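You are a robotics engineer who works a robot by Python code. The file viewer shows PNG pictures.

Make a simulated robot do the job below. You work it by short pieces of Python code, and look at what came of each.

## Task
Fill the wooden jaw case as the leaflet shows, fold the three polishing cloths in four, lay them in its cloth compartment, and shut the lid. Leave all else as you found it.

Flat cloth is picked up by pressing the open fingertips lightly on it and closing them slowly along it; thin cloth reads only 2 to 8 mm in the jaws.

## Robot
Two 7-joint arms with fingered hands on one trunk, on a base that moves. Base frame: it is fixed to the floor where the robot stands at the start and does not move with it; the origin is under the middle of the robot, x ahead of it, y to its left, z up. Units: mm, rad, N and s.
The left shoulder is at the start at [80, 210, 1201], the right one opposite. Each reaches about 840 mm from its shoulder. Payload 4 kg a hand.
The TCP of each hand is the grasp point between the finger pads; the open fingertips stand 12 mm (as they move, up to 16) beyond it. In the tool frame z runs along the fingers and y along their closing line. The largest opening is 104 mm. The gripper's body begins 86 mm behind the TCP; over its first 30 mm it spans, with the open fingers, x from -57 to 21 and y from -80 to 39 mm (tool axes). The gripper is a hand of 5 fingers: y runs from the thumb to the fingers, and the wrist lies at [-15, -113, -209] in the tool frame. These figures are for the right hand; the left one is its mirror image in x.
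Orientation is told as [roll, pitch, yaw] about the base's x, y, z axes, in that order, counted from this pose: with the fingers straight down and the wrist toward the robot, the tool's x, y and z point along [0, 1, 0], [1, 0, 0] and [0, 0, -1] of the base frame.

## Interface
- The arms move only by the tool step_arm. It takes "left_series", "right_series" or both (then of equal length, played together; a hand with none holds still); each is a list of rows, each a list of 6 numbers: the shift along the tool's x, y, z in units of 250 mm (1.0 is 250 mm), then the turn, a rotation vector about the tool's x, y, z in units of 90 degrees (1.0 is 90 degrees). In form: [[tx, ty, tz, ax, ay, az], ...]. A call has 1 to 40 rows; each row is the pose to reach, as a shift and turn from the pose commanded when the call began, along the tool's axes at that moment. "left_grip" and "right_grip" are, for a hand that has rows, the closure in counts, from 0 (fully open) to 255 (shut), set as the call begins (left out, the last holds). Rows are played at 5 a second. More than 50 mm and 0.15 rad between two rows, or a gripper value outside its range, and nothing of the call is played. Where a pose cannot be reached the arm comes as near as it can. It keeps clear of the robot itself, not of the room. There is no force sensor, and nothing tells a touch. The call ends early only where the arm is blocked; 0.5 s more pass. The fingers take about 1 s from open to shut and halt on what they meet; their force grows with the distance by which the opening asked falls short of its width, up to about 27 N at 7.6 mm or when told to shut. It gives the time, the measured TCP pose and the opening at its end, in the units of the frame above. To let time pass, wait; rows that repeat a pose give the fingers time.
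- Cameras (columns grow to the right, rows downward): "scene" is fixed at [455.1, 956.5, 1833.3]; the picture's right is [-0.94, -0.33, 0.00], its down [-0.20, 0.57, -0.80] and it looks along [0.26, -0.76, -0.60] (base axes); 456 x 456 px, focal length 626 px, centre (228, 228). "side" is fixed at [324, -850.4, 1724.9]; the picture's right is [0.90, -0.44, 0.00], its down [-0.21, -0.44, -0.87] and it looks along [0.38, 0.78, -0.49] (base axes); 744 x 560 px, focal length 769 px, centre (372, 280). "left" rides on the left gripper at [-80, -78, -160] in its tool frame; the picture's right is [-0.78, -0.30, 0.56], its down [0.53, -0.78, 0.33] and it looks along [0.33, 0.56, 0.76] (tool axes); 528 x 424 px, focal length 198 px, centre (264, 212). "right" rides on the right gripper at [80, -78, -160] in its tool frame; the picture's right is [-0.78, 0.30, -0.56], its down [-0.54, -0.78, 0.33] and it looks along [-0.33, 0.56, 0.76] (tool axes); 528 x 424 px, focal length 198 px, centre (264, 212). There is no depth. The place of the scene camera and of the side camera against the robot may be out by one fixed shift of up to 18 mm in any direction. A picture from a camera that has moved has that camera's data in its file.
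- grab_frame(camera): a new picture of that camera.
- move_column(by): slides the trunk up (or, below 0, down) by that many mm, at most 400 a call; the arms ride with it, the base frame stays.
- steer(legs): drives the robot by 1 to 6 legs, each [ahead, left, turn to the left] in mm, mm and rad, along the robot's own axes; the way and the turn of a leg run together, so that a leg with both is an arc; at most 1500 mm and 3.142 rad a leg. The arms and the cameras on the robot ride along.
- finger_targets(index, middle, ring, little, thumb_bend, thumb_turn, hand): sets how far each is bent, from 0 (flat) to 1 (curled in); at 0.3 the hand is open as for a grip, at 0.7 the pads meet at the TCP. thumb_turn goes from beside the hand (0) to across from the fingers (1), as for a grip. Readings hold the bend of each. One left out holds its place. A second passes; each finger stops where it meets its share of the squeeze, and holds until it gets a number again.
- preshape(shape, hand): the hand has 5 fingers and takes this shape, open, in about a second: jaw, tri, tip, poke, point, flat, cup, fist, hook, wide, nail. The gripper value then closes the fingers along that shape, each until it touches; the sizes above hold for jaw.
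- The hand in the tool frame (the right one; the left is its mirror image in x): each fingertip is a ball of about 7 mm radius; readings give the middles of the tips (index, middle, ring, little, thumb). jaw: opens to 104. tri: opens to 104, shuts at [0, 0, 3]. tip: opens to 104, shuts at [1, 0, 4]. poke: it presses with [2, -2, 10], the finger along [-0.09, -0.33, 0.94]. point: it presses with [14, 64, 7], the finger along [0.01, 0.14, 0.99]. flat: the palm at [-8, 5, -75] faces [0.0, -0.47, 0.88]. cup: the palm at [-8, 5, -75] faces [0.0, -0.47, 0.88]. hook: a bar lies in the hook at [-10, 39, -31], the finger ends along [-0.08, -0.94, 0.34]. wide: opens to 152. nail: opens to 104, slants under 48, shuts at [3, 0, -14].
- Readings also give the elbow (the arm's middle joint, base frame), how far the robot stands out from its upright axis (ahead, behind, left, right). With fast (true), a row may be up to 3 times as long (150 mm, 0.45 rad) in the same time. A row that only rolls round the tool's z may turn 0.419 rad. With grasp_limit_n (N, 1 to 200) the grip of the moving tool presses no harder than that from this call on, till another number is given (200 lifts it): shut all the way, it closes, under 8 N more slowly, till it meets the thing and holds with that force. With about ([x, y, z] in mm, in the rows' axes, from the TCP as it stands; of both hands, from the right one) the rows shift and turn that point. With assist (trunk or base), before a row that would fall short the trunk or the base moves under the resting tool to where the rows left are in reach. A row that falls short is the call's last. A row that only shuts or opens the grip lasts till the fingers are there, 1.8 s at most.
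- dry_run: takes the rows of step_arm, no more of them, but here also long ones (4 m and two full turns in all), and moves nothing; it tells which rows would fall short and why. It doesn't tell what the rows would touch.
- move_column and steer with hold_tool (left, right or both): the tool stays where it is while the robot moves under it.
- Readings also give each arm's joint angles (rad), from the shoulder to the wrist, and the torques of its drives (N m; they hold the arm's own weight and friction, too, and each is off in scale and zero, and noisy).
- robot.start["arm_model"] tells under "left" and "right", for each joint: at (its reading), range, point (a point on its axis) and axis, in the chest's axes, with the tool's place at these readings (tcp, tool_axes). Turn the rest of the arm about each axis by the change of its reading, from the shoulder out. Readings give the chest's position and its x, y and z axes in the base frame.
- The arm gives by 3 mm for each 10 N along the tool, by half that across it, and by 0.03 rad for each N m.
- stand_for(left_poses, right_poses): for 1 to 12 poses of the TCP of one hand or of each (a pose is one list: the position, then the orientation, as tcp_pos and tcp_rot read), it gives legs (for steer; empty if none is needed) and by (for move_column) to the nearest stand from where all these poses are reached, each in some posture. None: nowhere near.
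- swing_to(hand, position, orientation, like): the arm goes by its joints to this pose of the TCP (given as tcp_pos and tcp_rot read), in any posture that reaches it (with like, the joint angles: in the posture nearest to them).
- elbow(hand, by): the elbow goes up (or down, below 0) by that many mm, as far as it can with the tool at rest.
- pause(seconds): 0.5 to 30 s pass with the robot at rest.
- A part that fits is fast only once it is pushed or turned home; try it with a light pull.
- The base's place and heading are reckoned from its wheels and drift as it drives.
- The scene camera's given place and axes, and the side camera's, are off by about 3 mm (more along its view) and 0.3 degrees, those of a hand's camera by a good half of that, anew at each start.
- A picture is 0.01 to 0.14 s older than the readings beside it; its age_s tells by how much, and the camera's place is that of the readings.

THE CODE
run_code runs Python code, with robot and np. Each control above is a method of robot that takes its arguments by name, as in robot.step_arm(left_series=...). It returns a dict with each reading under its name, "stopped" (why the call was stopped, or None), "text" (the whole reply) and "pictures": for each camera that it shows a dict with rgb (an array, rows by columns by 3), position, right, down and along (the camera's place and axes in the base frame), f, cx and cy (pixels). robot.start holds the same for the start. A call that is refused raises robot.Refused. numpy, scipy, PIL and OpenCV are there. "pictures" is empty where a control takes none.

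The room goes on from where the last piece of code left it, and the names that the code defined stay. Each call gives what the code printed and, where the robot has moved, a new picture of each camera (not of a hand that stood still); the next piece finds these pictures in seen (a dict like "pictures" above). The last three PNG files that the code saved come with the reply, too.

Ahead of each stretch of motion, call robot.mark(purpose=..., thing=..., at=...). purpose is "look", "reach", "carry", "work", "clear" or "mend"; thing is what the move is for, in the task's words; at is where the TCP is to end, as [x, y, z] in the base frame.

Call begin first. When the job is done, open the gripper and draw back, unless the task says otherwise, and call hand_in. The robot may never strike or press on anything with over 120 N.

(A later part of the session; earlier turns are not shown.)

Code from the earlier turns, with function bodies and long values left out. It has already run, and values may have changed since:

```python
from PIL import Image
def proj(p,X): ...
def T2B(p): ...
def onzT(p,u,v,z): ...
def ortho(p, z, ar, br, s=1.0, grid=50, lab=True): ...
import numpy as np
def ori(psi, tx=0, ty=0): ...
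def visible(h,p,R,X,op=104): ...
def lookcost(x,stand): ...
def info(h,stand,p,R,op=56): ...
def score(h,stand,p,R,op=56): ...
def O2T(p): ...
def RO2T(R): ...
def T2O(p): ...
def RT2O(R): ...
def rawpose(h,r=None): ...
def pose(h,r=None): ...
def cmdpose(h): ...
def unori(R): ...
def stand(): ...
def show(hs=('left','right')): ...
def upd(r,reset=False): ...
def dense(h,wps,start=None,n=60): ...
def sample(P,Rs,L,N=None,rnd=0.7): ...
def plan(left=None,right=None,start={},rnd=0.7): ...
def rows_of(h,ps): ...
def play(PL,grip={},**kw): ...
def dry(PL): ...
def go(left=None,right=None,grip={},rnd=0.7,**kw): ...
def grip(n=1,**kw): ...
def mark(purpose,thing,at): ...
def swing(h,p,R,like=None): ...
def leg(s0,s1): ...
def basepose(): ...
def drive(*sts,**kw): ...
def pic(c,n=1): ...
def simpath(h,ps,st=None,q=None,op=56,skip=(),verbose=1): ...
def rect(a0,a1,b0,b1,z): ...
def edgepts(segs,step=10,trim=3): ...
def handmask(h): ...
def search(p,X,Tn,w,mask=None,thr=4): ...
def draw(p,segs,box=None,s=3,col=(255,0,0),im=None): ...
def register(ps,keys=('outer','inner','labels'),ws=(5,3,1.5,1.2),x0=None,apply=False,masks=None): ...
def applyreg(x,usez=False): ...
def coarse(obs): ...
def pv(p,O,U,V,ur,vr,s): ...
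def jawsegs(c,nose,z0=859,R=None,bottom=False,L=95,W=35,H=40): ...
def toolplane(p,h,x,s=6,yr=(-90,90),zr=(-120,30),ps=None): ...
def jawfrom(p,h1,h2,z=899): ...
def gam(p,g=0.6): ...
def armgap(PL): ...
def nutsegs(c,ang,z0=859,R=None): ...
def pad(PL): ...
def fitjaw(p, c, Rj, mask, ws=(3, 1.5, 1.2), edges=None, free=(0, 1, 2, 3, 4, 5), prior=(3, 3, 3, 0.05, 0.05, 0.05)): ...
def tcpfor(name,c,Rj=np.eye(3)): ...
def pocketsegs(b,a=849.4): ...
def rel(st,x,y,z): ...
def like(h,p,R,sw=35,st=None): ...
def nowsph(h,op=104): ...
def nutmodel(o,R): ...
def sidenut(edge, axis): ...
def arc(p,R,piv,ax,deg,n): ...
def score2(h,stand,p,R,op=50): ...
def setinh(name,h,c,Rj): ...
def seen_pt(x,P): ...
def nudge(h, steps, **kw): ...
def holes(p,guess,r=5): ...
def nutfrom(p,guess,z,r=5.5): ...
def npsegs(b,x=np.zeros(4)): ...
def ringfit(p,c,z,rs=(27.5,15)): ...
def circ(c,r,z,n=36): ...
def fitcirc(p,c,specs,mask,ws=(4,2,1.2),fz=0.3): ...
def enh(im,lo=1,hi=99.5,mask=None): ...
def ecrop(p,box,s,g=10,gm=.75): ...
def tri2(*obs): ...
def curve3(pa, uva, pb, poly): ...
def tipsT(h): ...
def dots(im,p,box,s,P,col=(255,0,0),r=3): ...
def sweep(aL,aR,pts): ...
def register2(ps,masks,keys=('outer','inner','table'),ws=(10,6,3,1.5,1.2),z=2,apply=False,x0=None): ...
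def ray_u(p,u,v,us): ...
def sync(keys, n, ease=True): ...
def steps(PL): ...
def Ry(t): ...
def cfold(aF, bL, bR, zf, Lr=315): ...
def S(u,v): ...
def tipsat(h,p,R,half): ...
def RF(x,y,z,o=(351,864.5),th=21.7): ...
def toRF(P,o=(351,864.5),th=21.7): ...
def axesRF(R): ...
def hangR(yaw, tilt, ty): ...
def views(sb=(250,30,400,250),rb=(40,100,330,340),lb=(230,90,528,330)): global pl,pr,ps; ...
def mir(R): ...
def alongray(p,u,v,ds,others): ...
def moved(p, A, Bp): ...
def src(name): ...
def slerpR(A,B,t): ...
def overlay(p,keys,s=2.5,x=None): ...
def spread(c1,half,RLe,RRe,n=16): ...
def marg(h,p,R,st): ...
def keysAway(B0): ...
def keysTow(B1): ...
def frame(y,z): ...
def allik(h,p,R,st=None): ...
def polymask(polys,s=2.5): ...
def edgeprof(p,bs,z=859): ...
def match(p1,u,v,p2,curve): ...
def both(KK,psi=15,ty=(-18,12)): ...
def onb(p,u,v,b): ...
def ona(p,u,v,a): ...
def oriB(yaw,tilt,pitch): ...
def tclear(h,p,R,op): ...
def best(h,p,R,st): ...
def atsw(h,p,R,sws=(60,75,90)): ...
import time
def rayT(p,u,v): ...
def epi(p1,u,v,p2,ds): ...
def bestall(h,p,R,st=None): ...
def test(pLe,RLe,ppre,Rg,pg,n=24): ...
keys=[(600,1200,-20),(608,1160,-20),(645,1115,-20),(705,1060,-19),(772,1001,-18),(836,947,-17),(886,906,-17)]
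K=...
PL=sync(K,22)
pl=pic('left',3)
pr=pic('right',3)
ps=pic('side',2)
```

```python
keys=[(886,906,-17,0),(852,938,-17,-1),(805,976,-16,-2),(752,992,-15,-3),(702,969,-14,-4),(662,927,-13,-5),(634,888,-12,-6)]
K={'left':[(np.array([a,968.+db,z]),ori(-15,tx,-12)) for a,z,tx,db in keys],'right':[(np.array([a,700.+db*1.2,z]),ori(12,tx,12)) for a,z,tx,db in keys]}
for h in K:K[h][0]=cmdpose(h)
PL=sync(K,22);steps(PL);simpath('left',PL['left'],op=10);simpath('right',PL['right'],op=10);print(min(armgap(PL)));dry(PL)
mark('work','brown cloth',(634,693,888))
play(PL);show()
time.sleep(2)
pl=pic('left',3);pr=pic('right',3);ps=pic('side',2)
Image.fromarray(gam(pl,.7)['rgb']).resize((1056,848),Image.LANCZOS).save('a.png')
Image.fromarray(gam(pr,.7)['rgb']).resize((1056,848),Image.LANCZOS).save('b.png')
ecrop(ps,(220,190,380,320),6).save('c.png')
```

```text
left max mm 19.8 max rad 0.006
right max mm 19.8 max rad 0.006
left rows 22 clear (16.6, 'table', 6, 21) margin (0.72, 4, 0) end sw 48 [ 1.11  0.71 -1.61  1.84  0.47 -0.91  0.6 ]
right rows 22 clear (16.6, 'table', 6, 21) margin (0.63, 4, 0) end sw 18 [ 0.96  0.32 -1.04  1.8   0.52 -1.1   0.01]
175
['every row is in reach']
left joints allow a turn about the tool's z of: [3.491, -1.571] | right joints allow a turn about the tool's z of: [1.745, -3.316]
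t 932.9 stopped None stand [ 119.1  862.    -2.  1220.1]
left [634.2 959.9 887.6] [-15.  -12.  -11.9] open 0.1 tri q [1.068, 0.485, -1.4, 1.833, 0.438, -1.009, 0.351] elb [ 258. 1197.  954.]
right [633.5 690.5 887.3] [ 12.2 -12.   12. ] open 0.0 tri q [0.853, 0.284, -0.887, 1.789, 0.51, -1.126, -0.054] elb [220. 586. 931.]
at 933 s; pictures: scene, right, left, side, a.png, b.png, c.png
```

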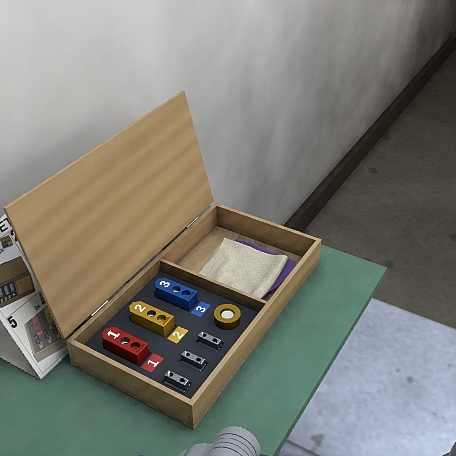

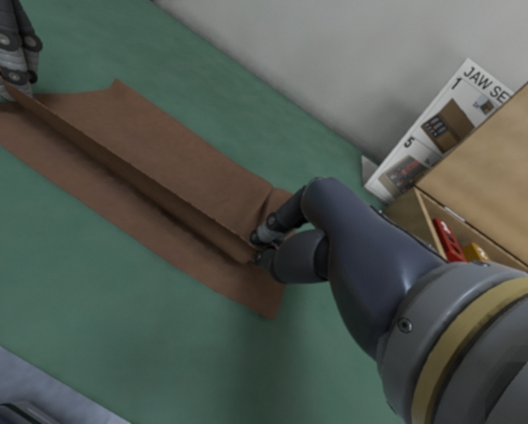

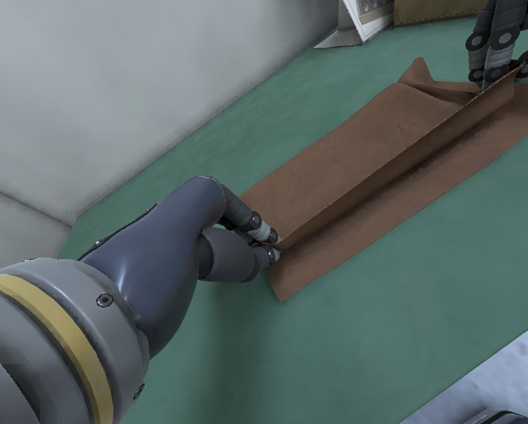

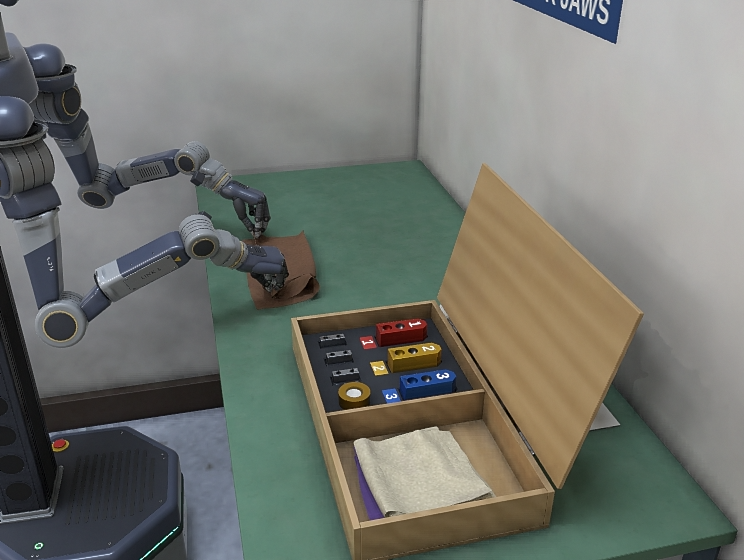

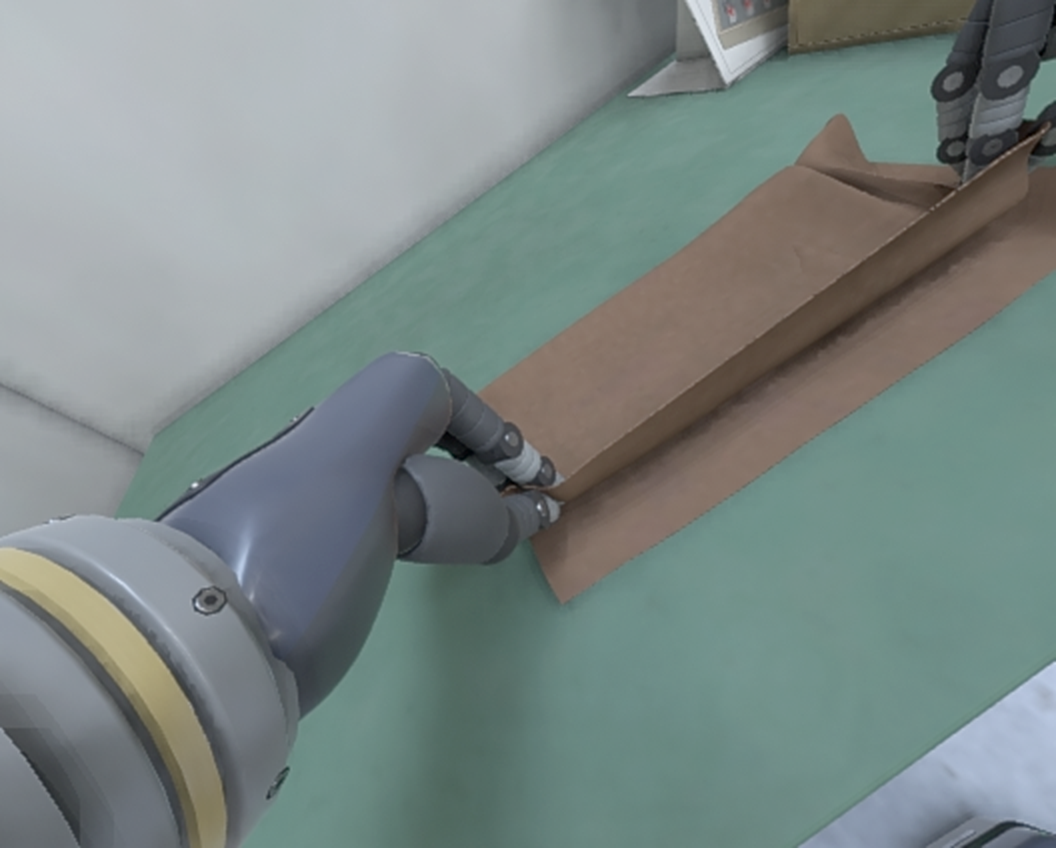

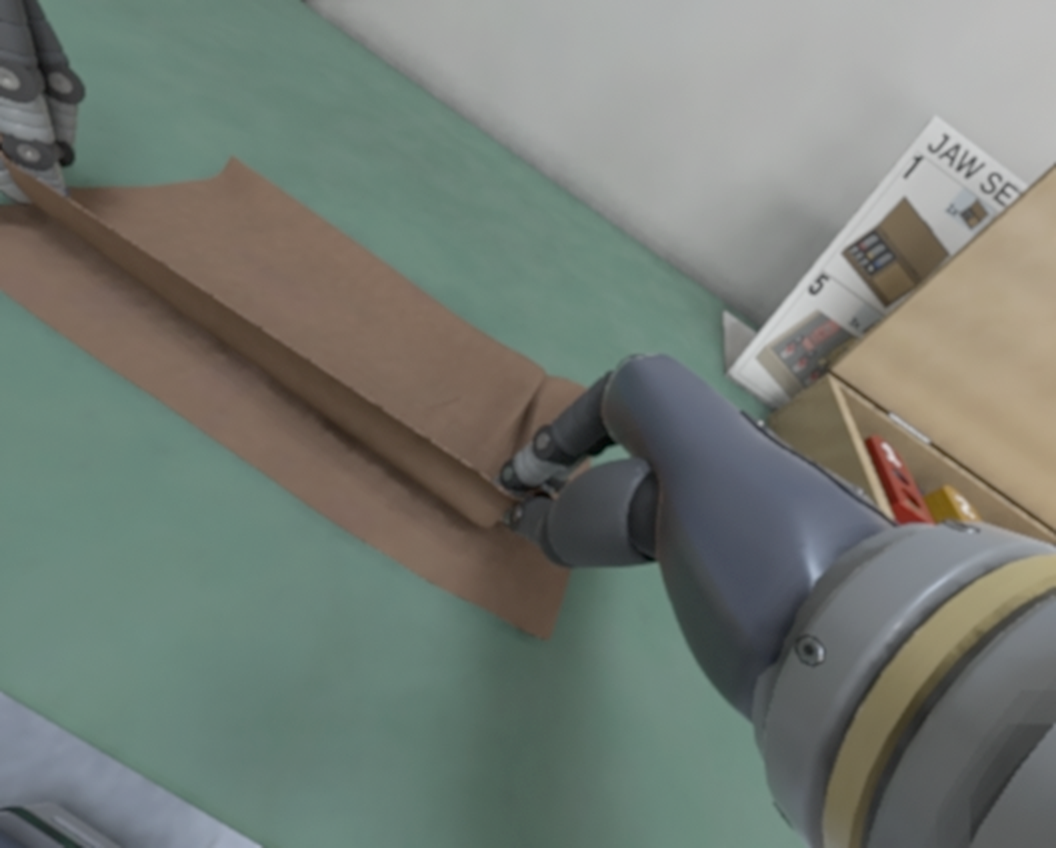

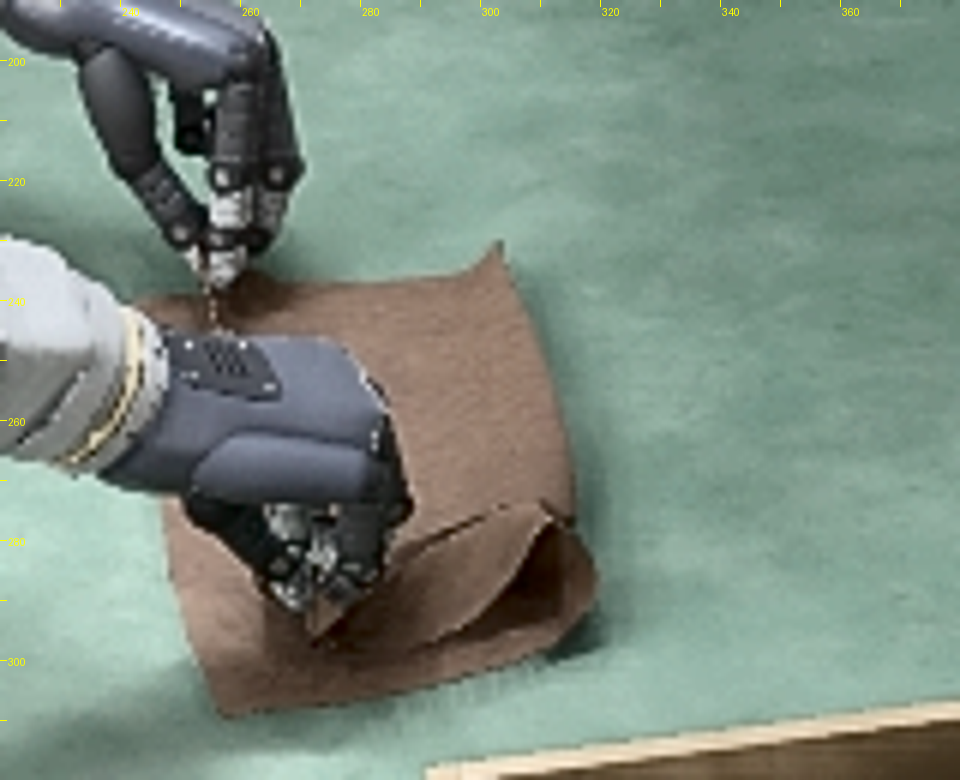

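```python
ortho(gam(pl,.7),861,(560,820),(600,1020),2.4,25).save('a.png');ortho(gam(pr,.7),861,(560,820),(600,1020),2.4,25).save('b.png')
print('C',onzT(pl,281.5,302,860),'B',onzT(pr,275,320,860))
for uv in[(330,271),(400,224),(470,176),(525,135)]:print(onzT(pl,*uv,860))
tri2((pl,420,57),(ps,311,275));tri2((pr,116,78),(ps,303,230.5));tri2((pl,398,82),(pr,272,187))
ecrop(pl,(380,30,528,130),7).save('c.png')
```

```text
C [596.9 979.  860. ] B [596.9 642.8 860. ]
[593.9 926.2 860. ]
[591.4 850.9 860. ]
[589.5 776.7 860. ]
[590.4 715.8 860. ]
[717.4 687.1 908.8] miss [1.9, 1.9]
[747.8 972.  879.7] miss [1.2, 1.2]
[719.7 714.2 894.8] miss [0.3, 0.3]
at 933 s; pictures: a.png, b.png, c.png
```

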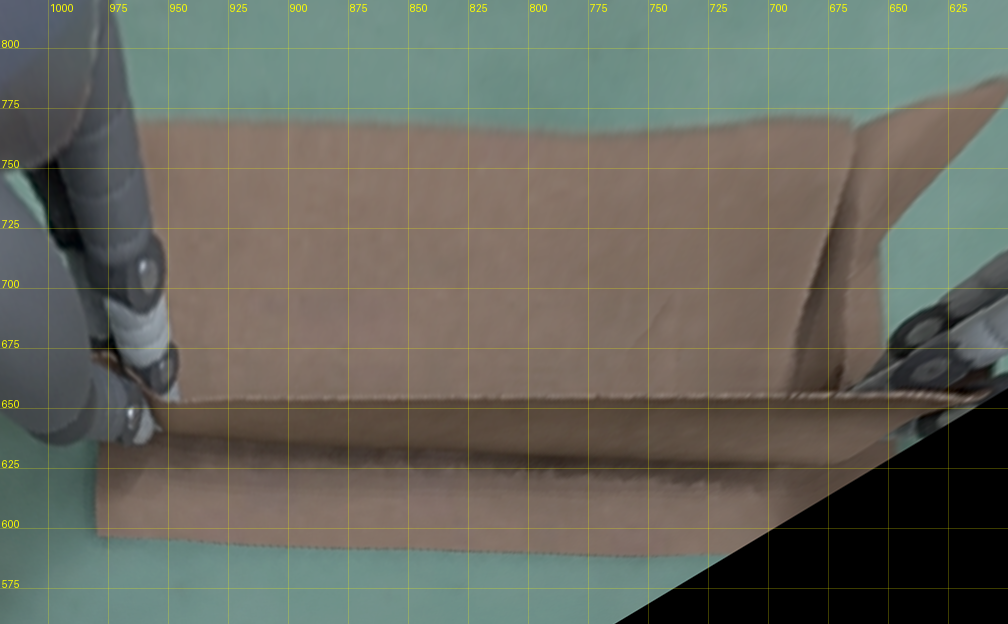

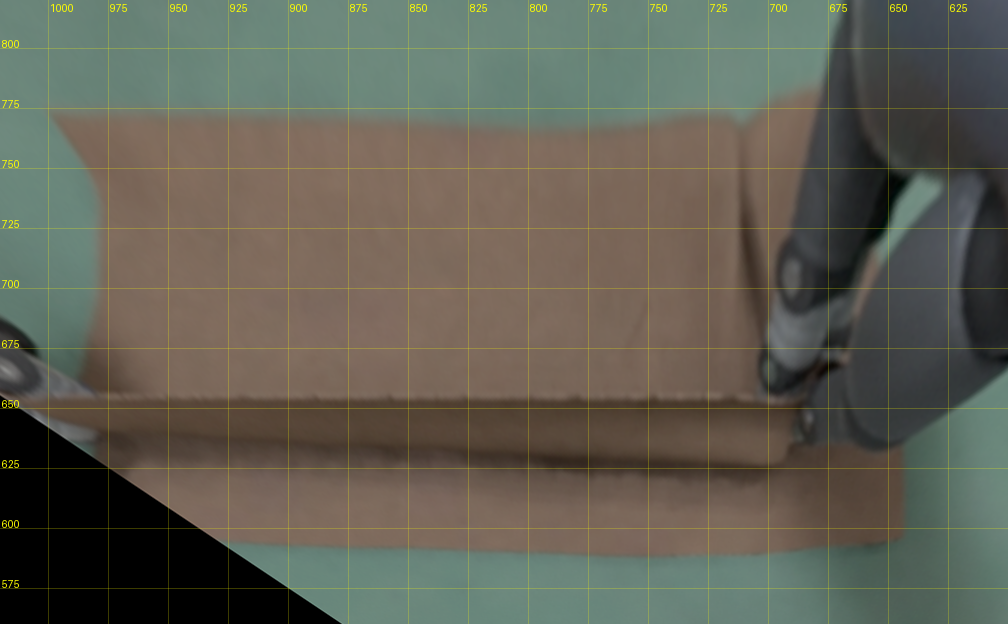

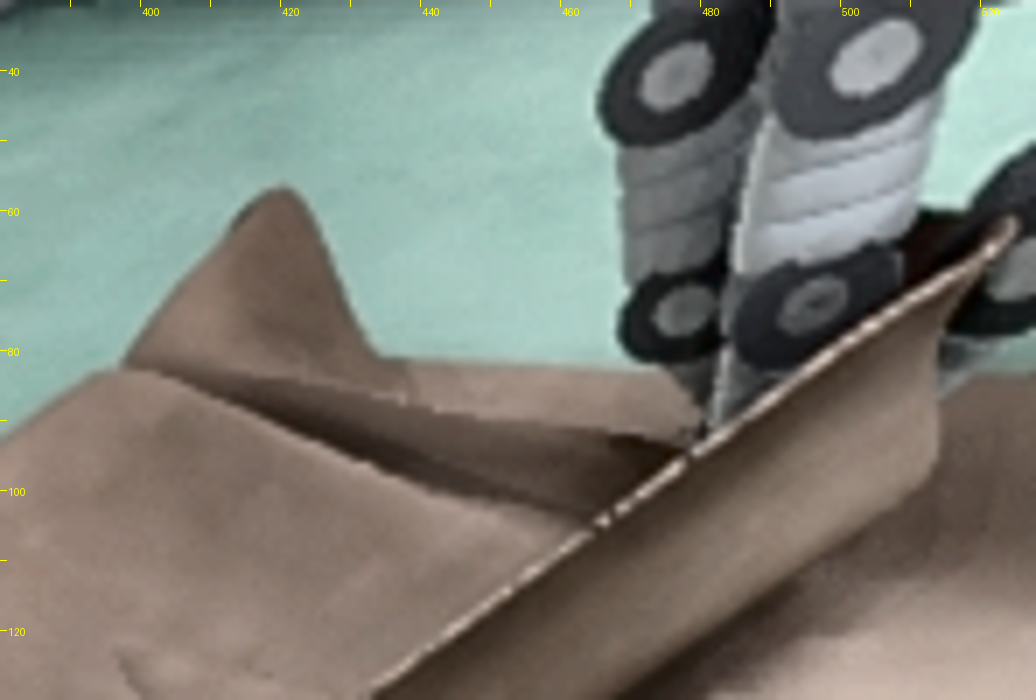

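```python
RL=ori(-15,-10,-12);RR=ori(12,-10,12)
PL=sync({'left':[cmdpose('left'),(np.array([623,960,885.]),RL)],'right':[cmdpose('right'),(np.array([621,689,885.]),RR)]},3)
mark('work','brown cloth',(621,689,885));play(PL)
mark('clear','brown cloth',(640,720,985))
pL,RL=cmdpose('left');pR,RR=cmdpose('right')
PL={'left':[(pL,RL)]*3,'right':[(pR,RR)]*3}
P2=sync({'left':[(pL,RL),(pL+[-2,2,35],RL),(np.array([622,1000,985.]),ori(-8,-8,-20))],'right':[(pR,RR),(pR+[-2,-1,35],RR),(np.array([640,720,985.]),ori(8,-8,10))]},9)
PL={h:PL[h]+P2[h] for h in PL};steps(PL)
play(PL,{'left':180,'right':180});show()
time.sleep(2)
pl=pic('left',3);pr=pic('right',3);ps=pic('side',2)
ortho(gam(pl,.7),862,(540,820),(600,1020),2.4,25).save('a.png');ortho(gam(pr,.7),862,(540,820),(600,1020),2.4,25).save('b.png')
ecrop(ps,(220,190,380,320),6).save('c.png')
```

```text
left joints allow a turn about the tool's z of: [3.491, -1.396] | right joints allow a turn about the tool's z of: [1.571, -3.316]
left max mm 19.3 max rad 0.049
right max mm 19.3 max rad 0.021
left joints allow a turn about the tool's z of: [3.491, -1.047] | right joints allow a turn about the tool's z of: [1.047, -3.491]
t 937.5 stopped None stand [ 120.4  863.5   -2.  1220.6]
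left [623.7 998.7 984.7] [ -8.3  -8.1 -20. ] open 31.7 tri q [1.023, 0.677, -1.133, 1.983, 0.712, -1.312, 0.517] elb [ 288. 1232.  982.]
right [641.2 720.  985.7] [ 7.9 -8.  10.1] open 31.2 tri q [0.614, 0.632, -0.841, 1.887, 0.473, -1.452, 0.384] elb [312. 539. 970.]
at 938 s; pictures: scene, right, left, side, a.png, b.png, c.png
```

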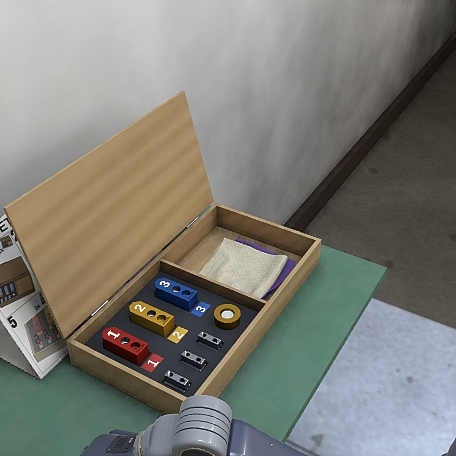

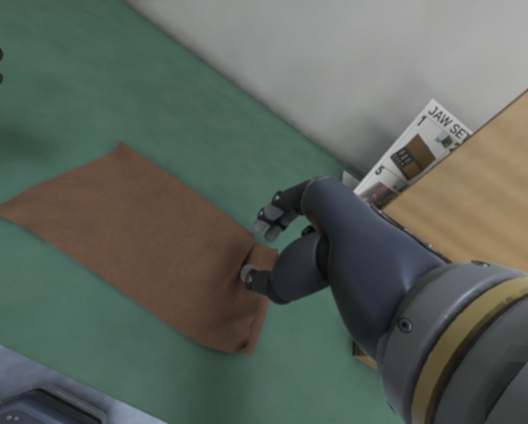

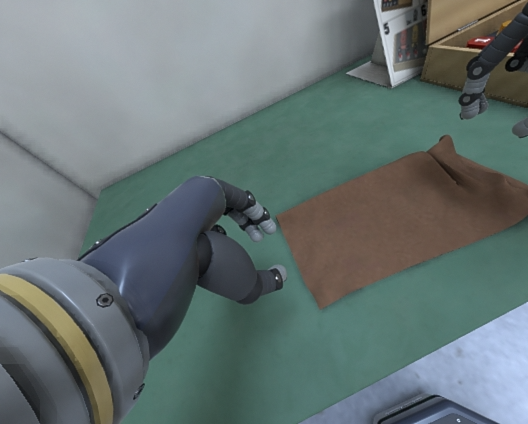

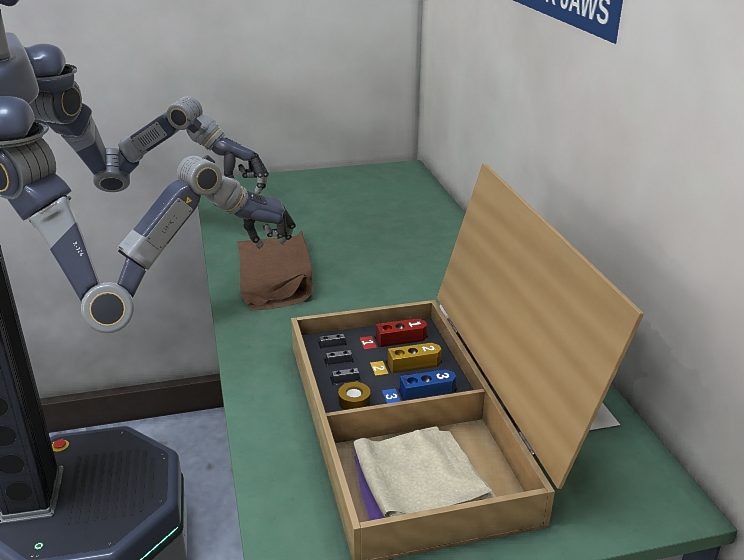

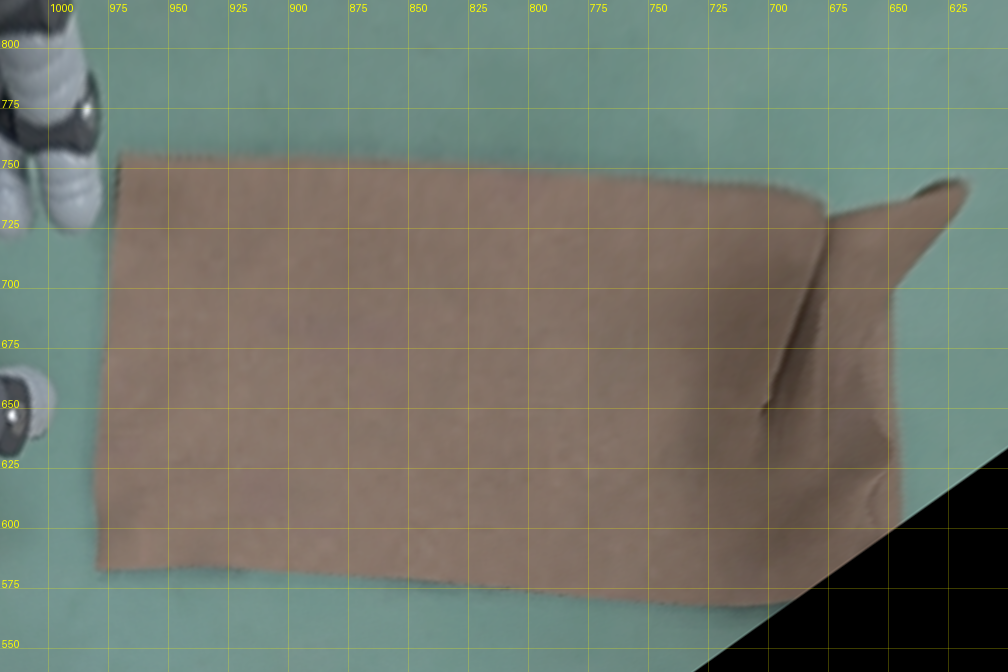

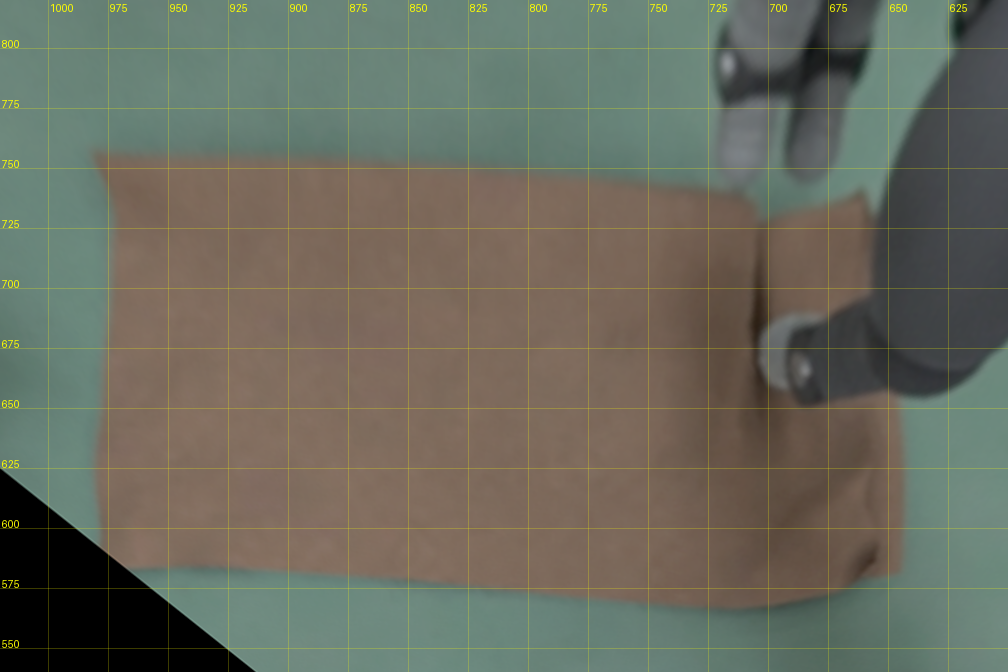

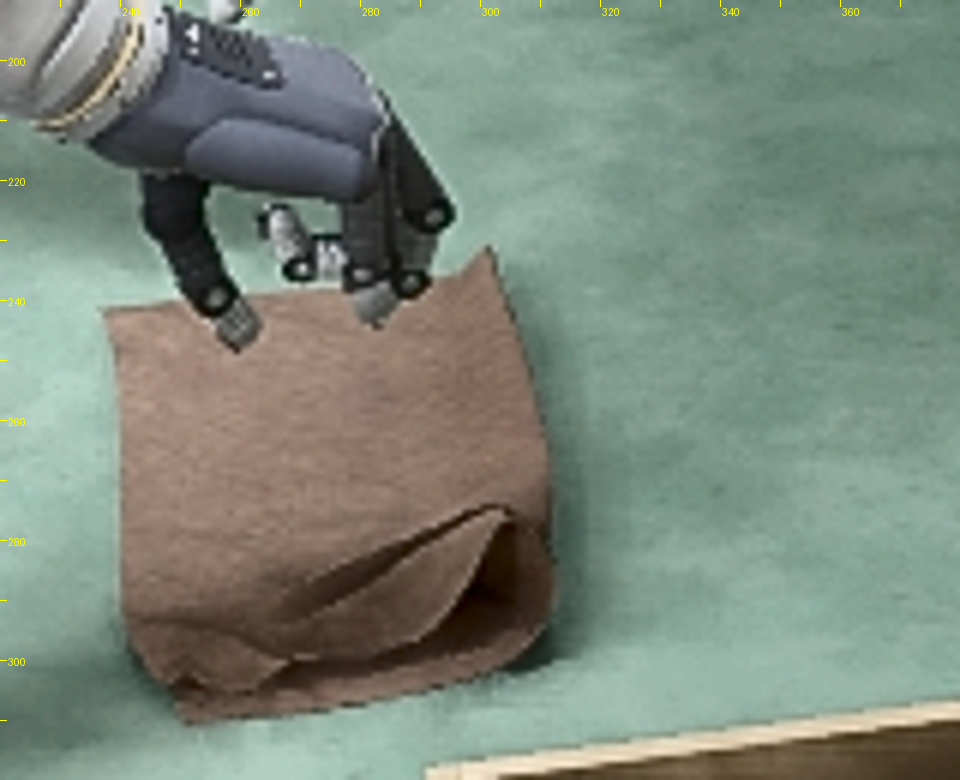

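```python
tri2((pl,277,217),(pr,121,142));tri2((pr,121,142),(ps,301.5,231));print(onzT(pl,322,309,864),onzT(pl,278,219,868),onzT(pl,300,205,870),onzT(pr,140,154,870))
ecrop(pl,(260,190,370,320),8,5).save('a.png')
pg=np.array([730,950,871.]);Rg=ori(-1,0,3)
pL,RL=cmdpose('left');pR,RR=cmdpose('right')
PL=plan(right=[(np.array([700,880,965.]),ori(2,-3,5),.8),(pg+[0,0,45],Rg,.6),(pg+[0,0,22],Rg,.4)],left=[(np.array([625,1100,990.]),ori(4,-3,-38),.8),(np.array([630,1130,985.]),ori(10,0,-46),.8),(np.array([632,1140,985.]),ori(12,0,-48),.8)])
steps(PL);simpath('left',PL['left'],op=38);simpath('right',PL['right']+[(pg,Rg)],op=43);print(armgap(PL));dry(PL)
```

```text
[743.3 969.5 874.8] miss [1.3, 1.3]
[742.2 966.6 881.2] miss [1.8, 1.8]
[581.8 977.2 864. ] [741.9 969.3 868. ] [746.1 922.  870. ] [749.  940.3 870. ]
left max mm 19.0 max rad 0.069
right max mm 32.6 max rad 0.029
left rows 12 clear (109.5, 'table', 3, 10) margin (0.41, 1, 11) end sw 36 [ 1.46  0.68 -1.1   1.71  1.29 -1.18  0.37]
right rows 13 clear (0.5, 'table', 3, 12) margin (0.55, 6, 4) end sw 42 [-0.26  0.99 -0.88  0.89  0.21 -1.2   0.98]
[178, 171, 164, 159, 154, 151, 150, 142, 124, 110, 105, 104]
['every row is in reach']
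at 938 s; pictures: scene, side, a.png
```

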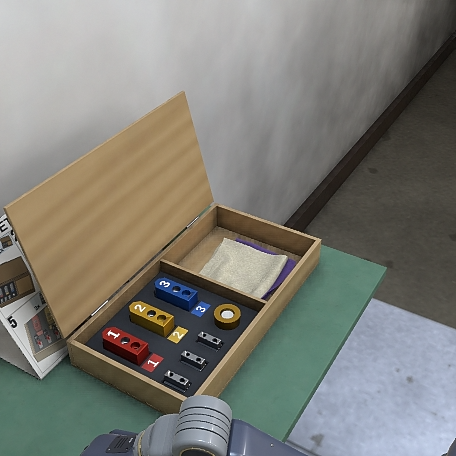

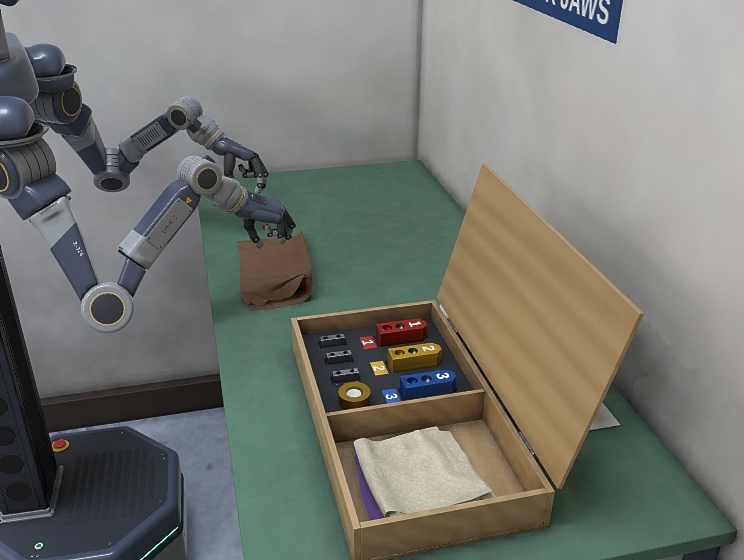

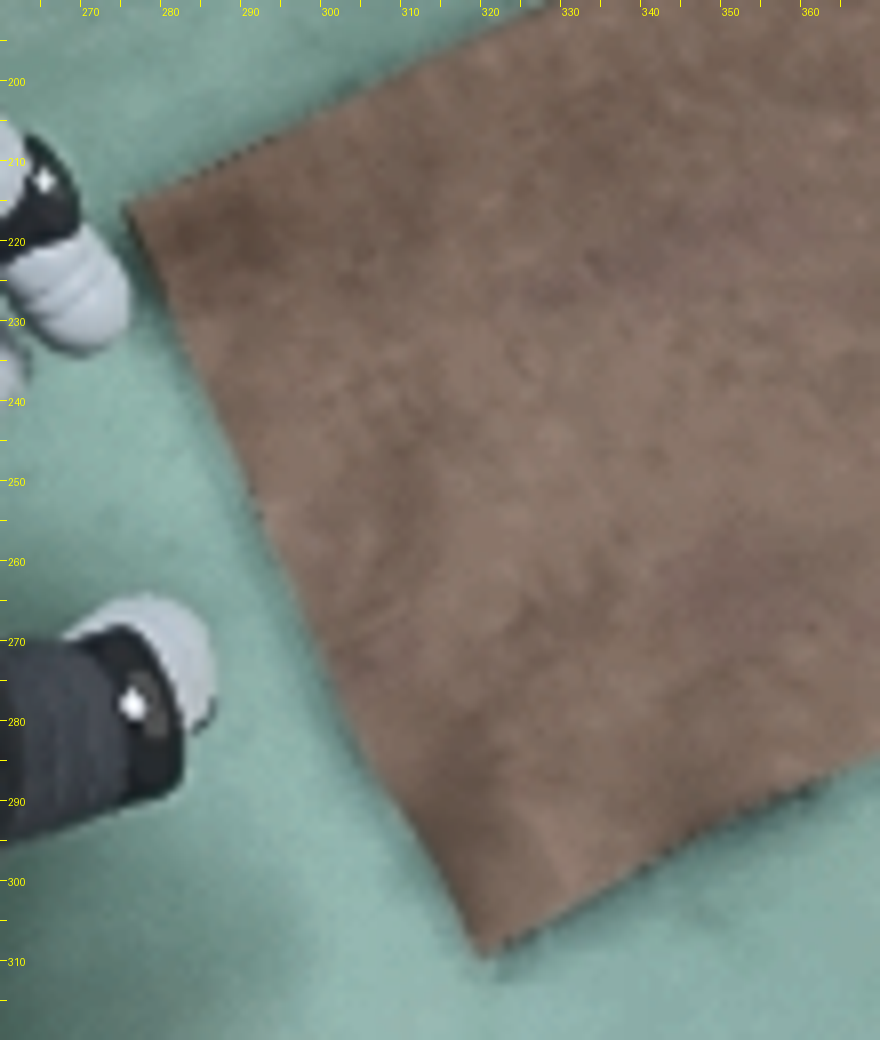

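```python
mark('reach','brown cloth fold',pg)
play(PL,{'right':150,'left':160});show()
pl=pic('left',3);pr=pic('right',3)
print(tipsT('right').round())
ortho(gam(pr,.7),866,(560,820),(800,1020),3.5,25).save('b.png')
ecrop(pl,(280,190,480,400),5,10).save('a.png')
```

```text
left joints allow a turn about the tool's z of: [2.094, -3.142] | right joints allow a turn about the tool's z of: [0.873, -1.571]
t 941.0 stopped None stand [ 119.8  864.2   -2.  1222. ]
left [ 632.1 1138.9  986.4] [ 12.3   0.3 -48. ] open 38.6 tri q [1.339, 0.585, -0.904, 1.71, 1.197, -1.29, 0.337] elb [ 230. 1226.  963.]
right [728.9 948.7 893. ] [-0.7  0.1  3.3] open 41.4 tri q [-0.246, 1.018, -0.88, 0.925, 0.239, -1.248, 0.963] elb [ 436.  688. 1052.]
[[757. 958. 889.]
 [757. 940. 888.]
 [722. 921. 946.]
 [720. 908. 952.]
 [701. 949. 890.]]
at 941 s; pictures: scene, right, left, side, b.png, a.png
```

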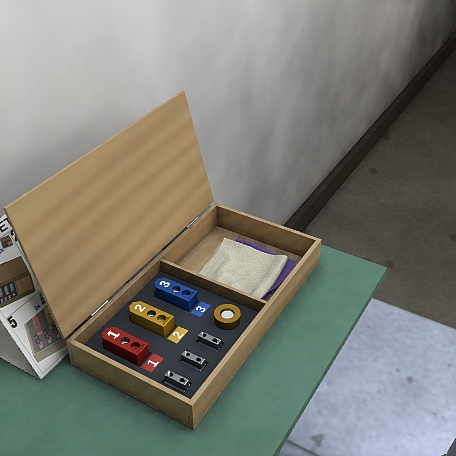

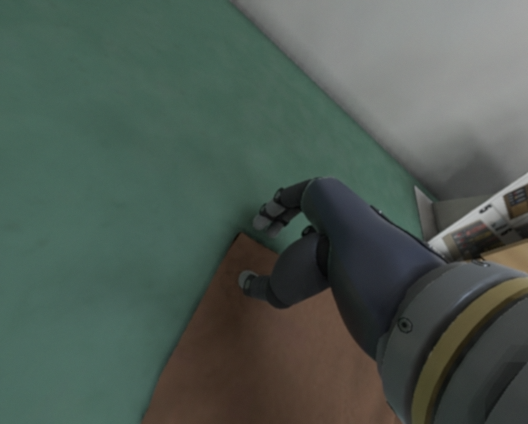

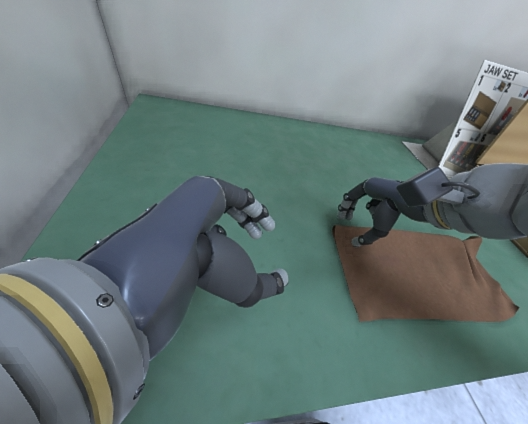

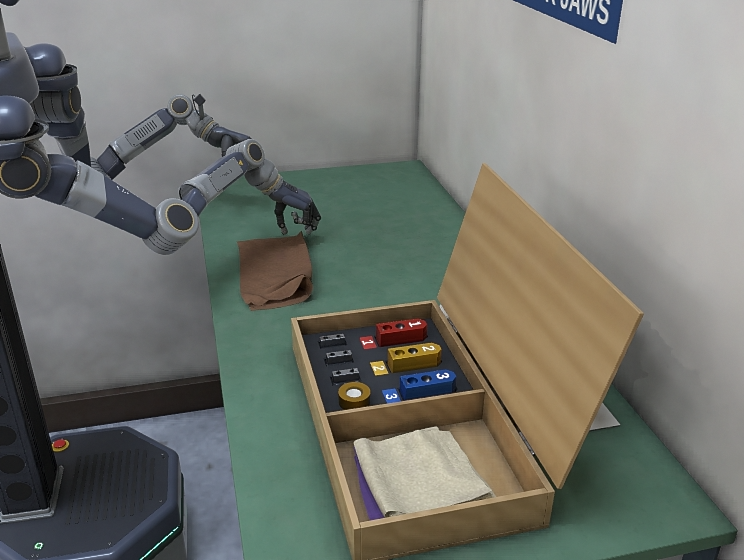

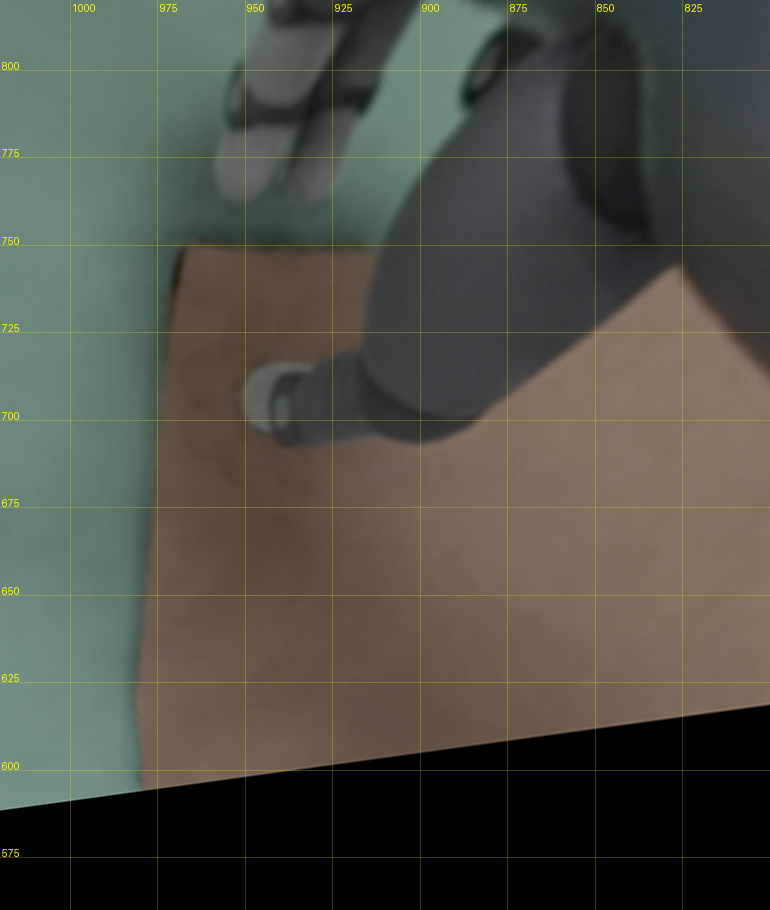

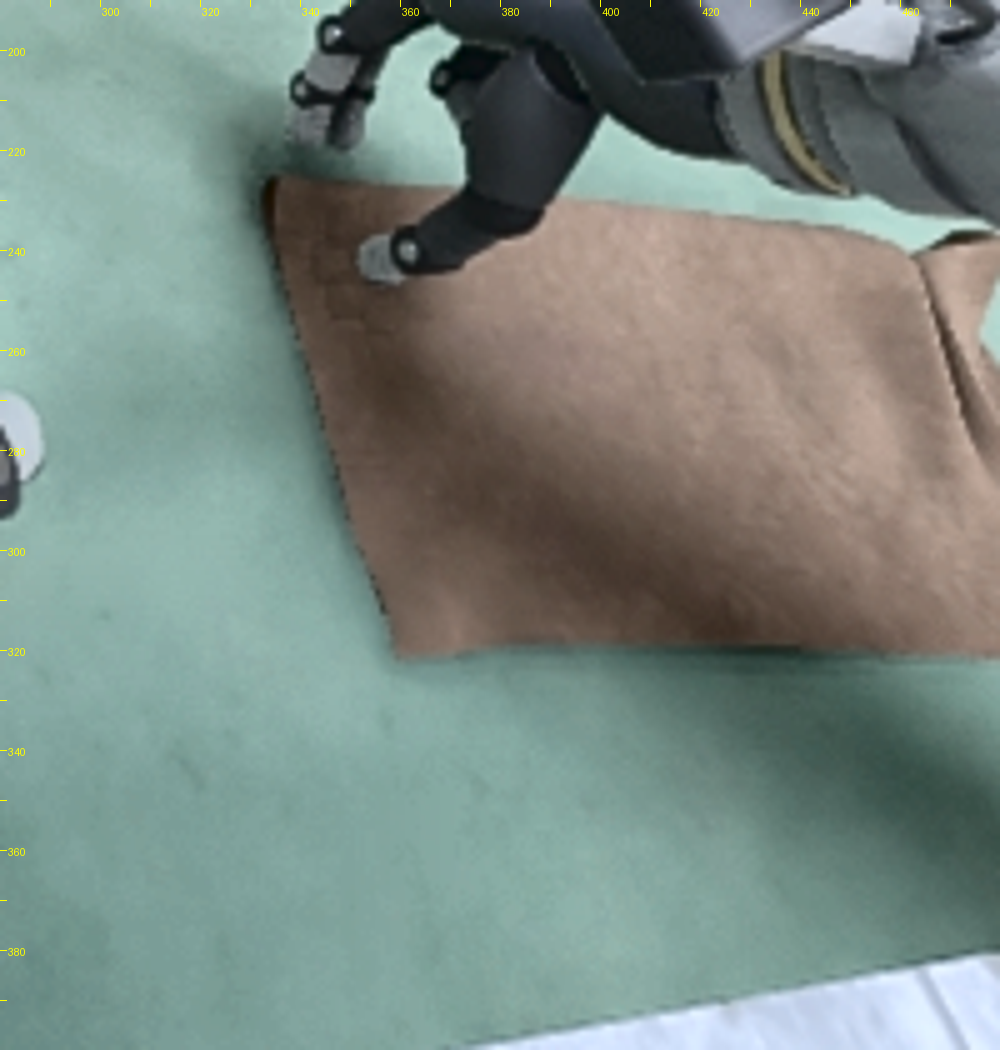

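```python
Rg=cmdpose('right')[1];pg=np.array([732.5,951,871.])
p0=cmdpose('right')[0]
mark('reach','brown cloth fold',pg)
play({'right':[(np.array([732,950.5,885.]),Rg),(np.array([732.5,951,877.]),Rg),(pg+[0,0,2],Rg),(pg,Rg)]});show(['right']);print(tipsT('right').round(1))
play({'right':[(pg+[-min(i,10),0,0],Rg) for i in range(1,12)]},{'right':255},grasp_limit_n=7);show(['right']);print(tipsT('right').round(1))
pl=pic('left',1);pr=pic('right',1)
ecrop(pl,(300,190,420,335),7,10).save('a.png');ecrop(pr,(190,190,310,320),7,10).save('b.png')
```

```text
right joints allow a turn about the tool's z of: [0.698, -1.571]
t 942.1 stopped None stand [ 119.7  864.2   -2.  1222.1]
right [732.1 951.2 872.3] [-0.7  0.1  3.3] open 41.4 tri q [-0.262, 0.998, -0.881, 0.876, 0.223, -1.192, 0.972] elb [ 431.  688. 1048.]
[[760.5 960.7 868.6]
 [760.2 942.5 867.8]
 [725.3 923.1 925.4]
 [723.4 910.3 931.3]
 [703.8 951.3 868.8]]
right joints allow a turn about the tool's z of: [0.873, -1.571]
t 945.2 stopped None stand [ 119.3  864.    -2.  1222.1]
right [720.6 951.8 873.9] [-0.7 -0.1  3.4] open 0.0 tri q [-0.246, 0.972, -0.888, 0.935, 0.206, -1.222, 0.988] elb [ 429.  684. 1042.]
[[723.8 960.4 870.1]
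 [723.8 943.2 868. ]
 [715.  923.4 936.7]
 [714.5 911.2 941.4]
 [711.2 952.3 870.3]]
at 945 s; pictures: scene, right, side, a.png, b.png
```

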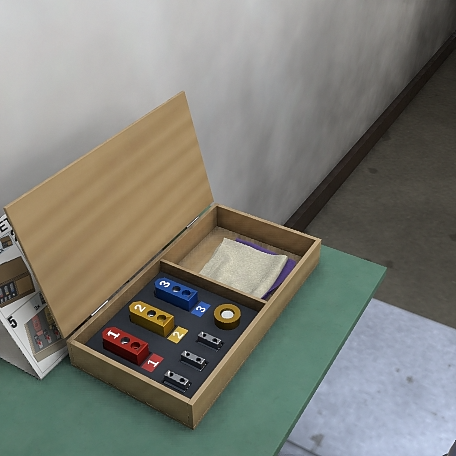

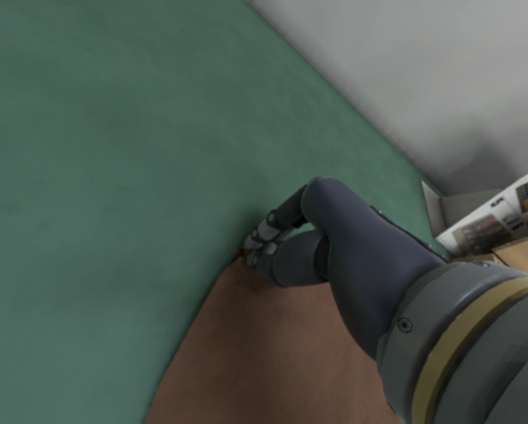

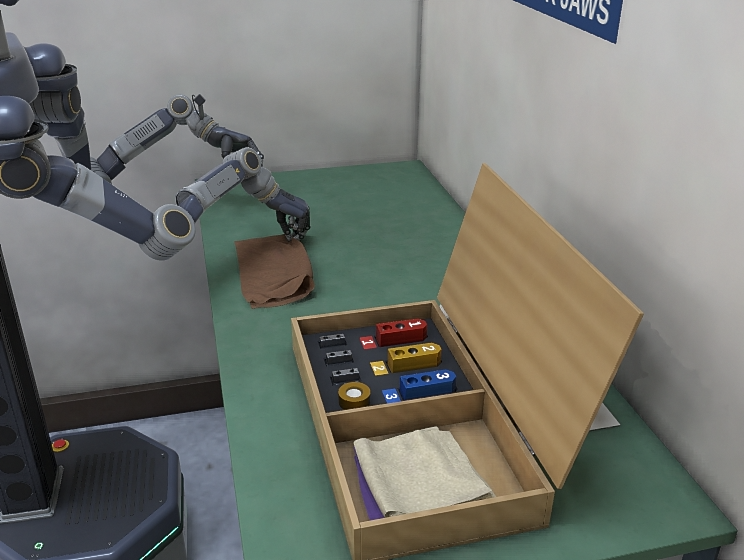

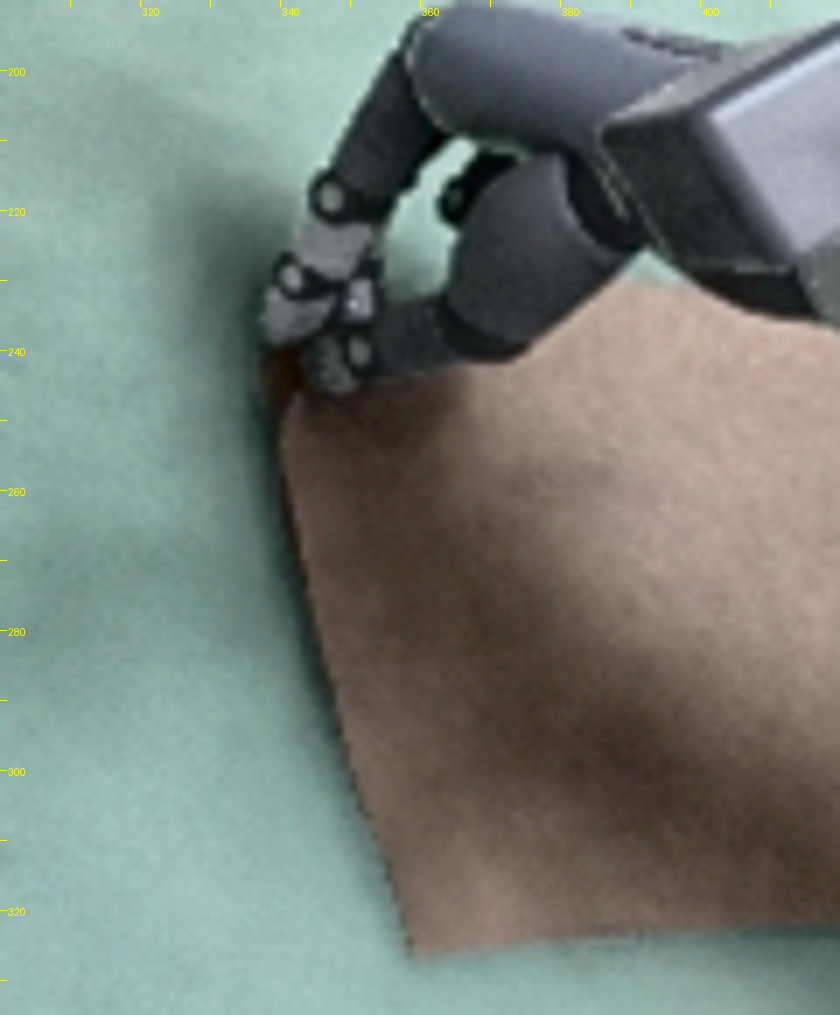

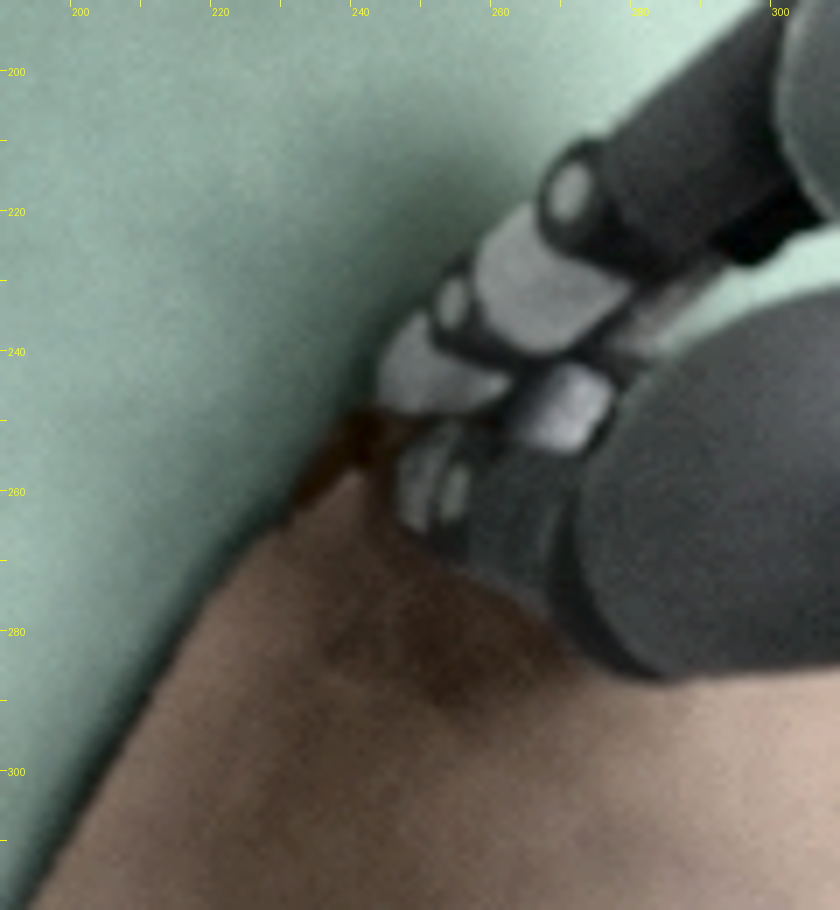

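```python
pl=pic('left',4);pr=pic('right',4);ps=pic('side',4)
ecrop(pl,(322,210,382,270),15,5,.5).save('a.png');ecrop(pr,(220,220,290,290),13,5,.5).save('b.png');ecrop(ps,(225,200,335,315),8,5,.6).save('c.png')
print(onzT(pl,358.5,326.5,863),onzT(pl,338,241,866));tri2((pl,338,241),(pr,241,249));tri2((pl,343,246),(pr,241,257))
```

```text
[575.4 983.5 863. ] [714.  967.8 866. ]
[717.4 963.6 860.4] miss [0.1, 0.1]
[706.  961.8 866. ] miss [2.3, 2.3]
at 945 s; pictures: a.png, b.png, c.png
```

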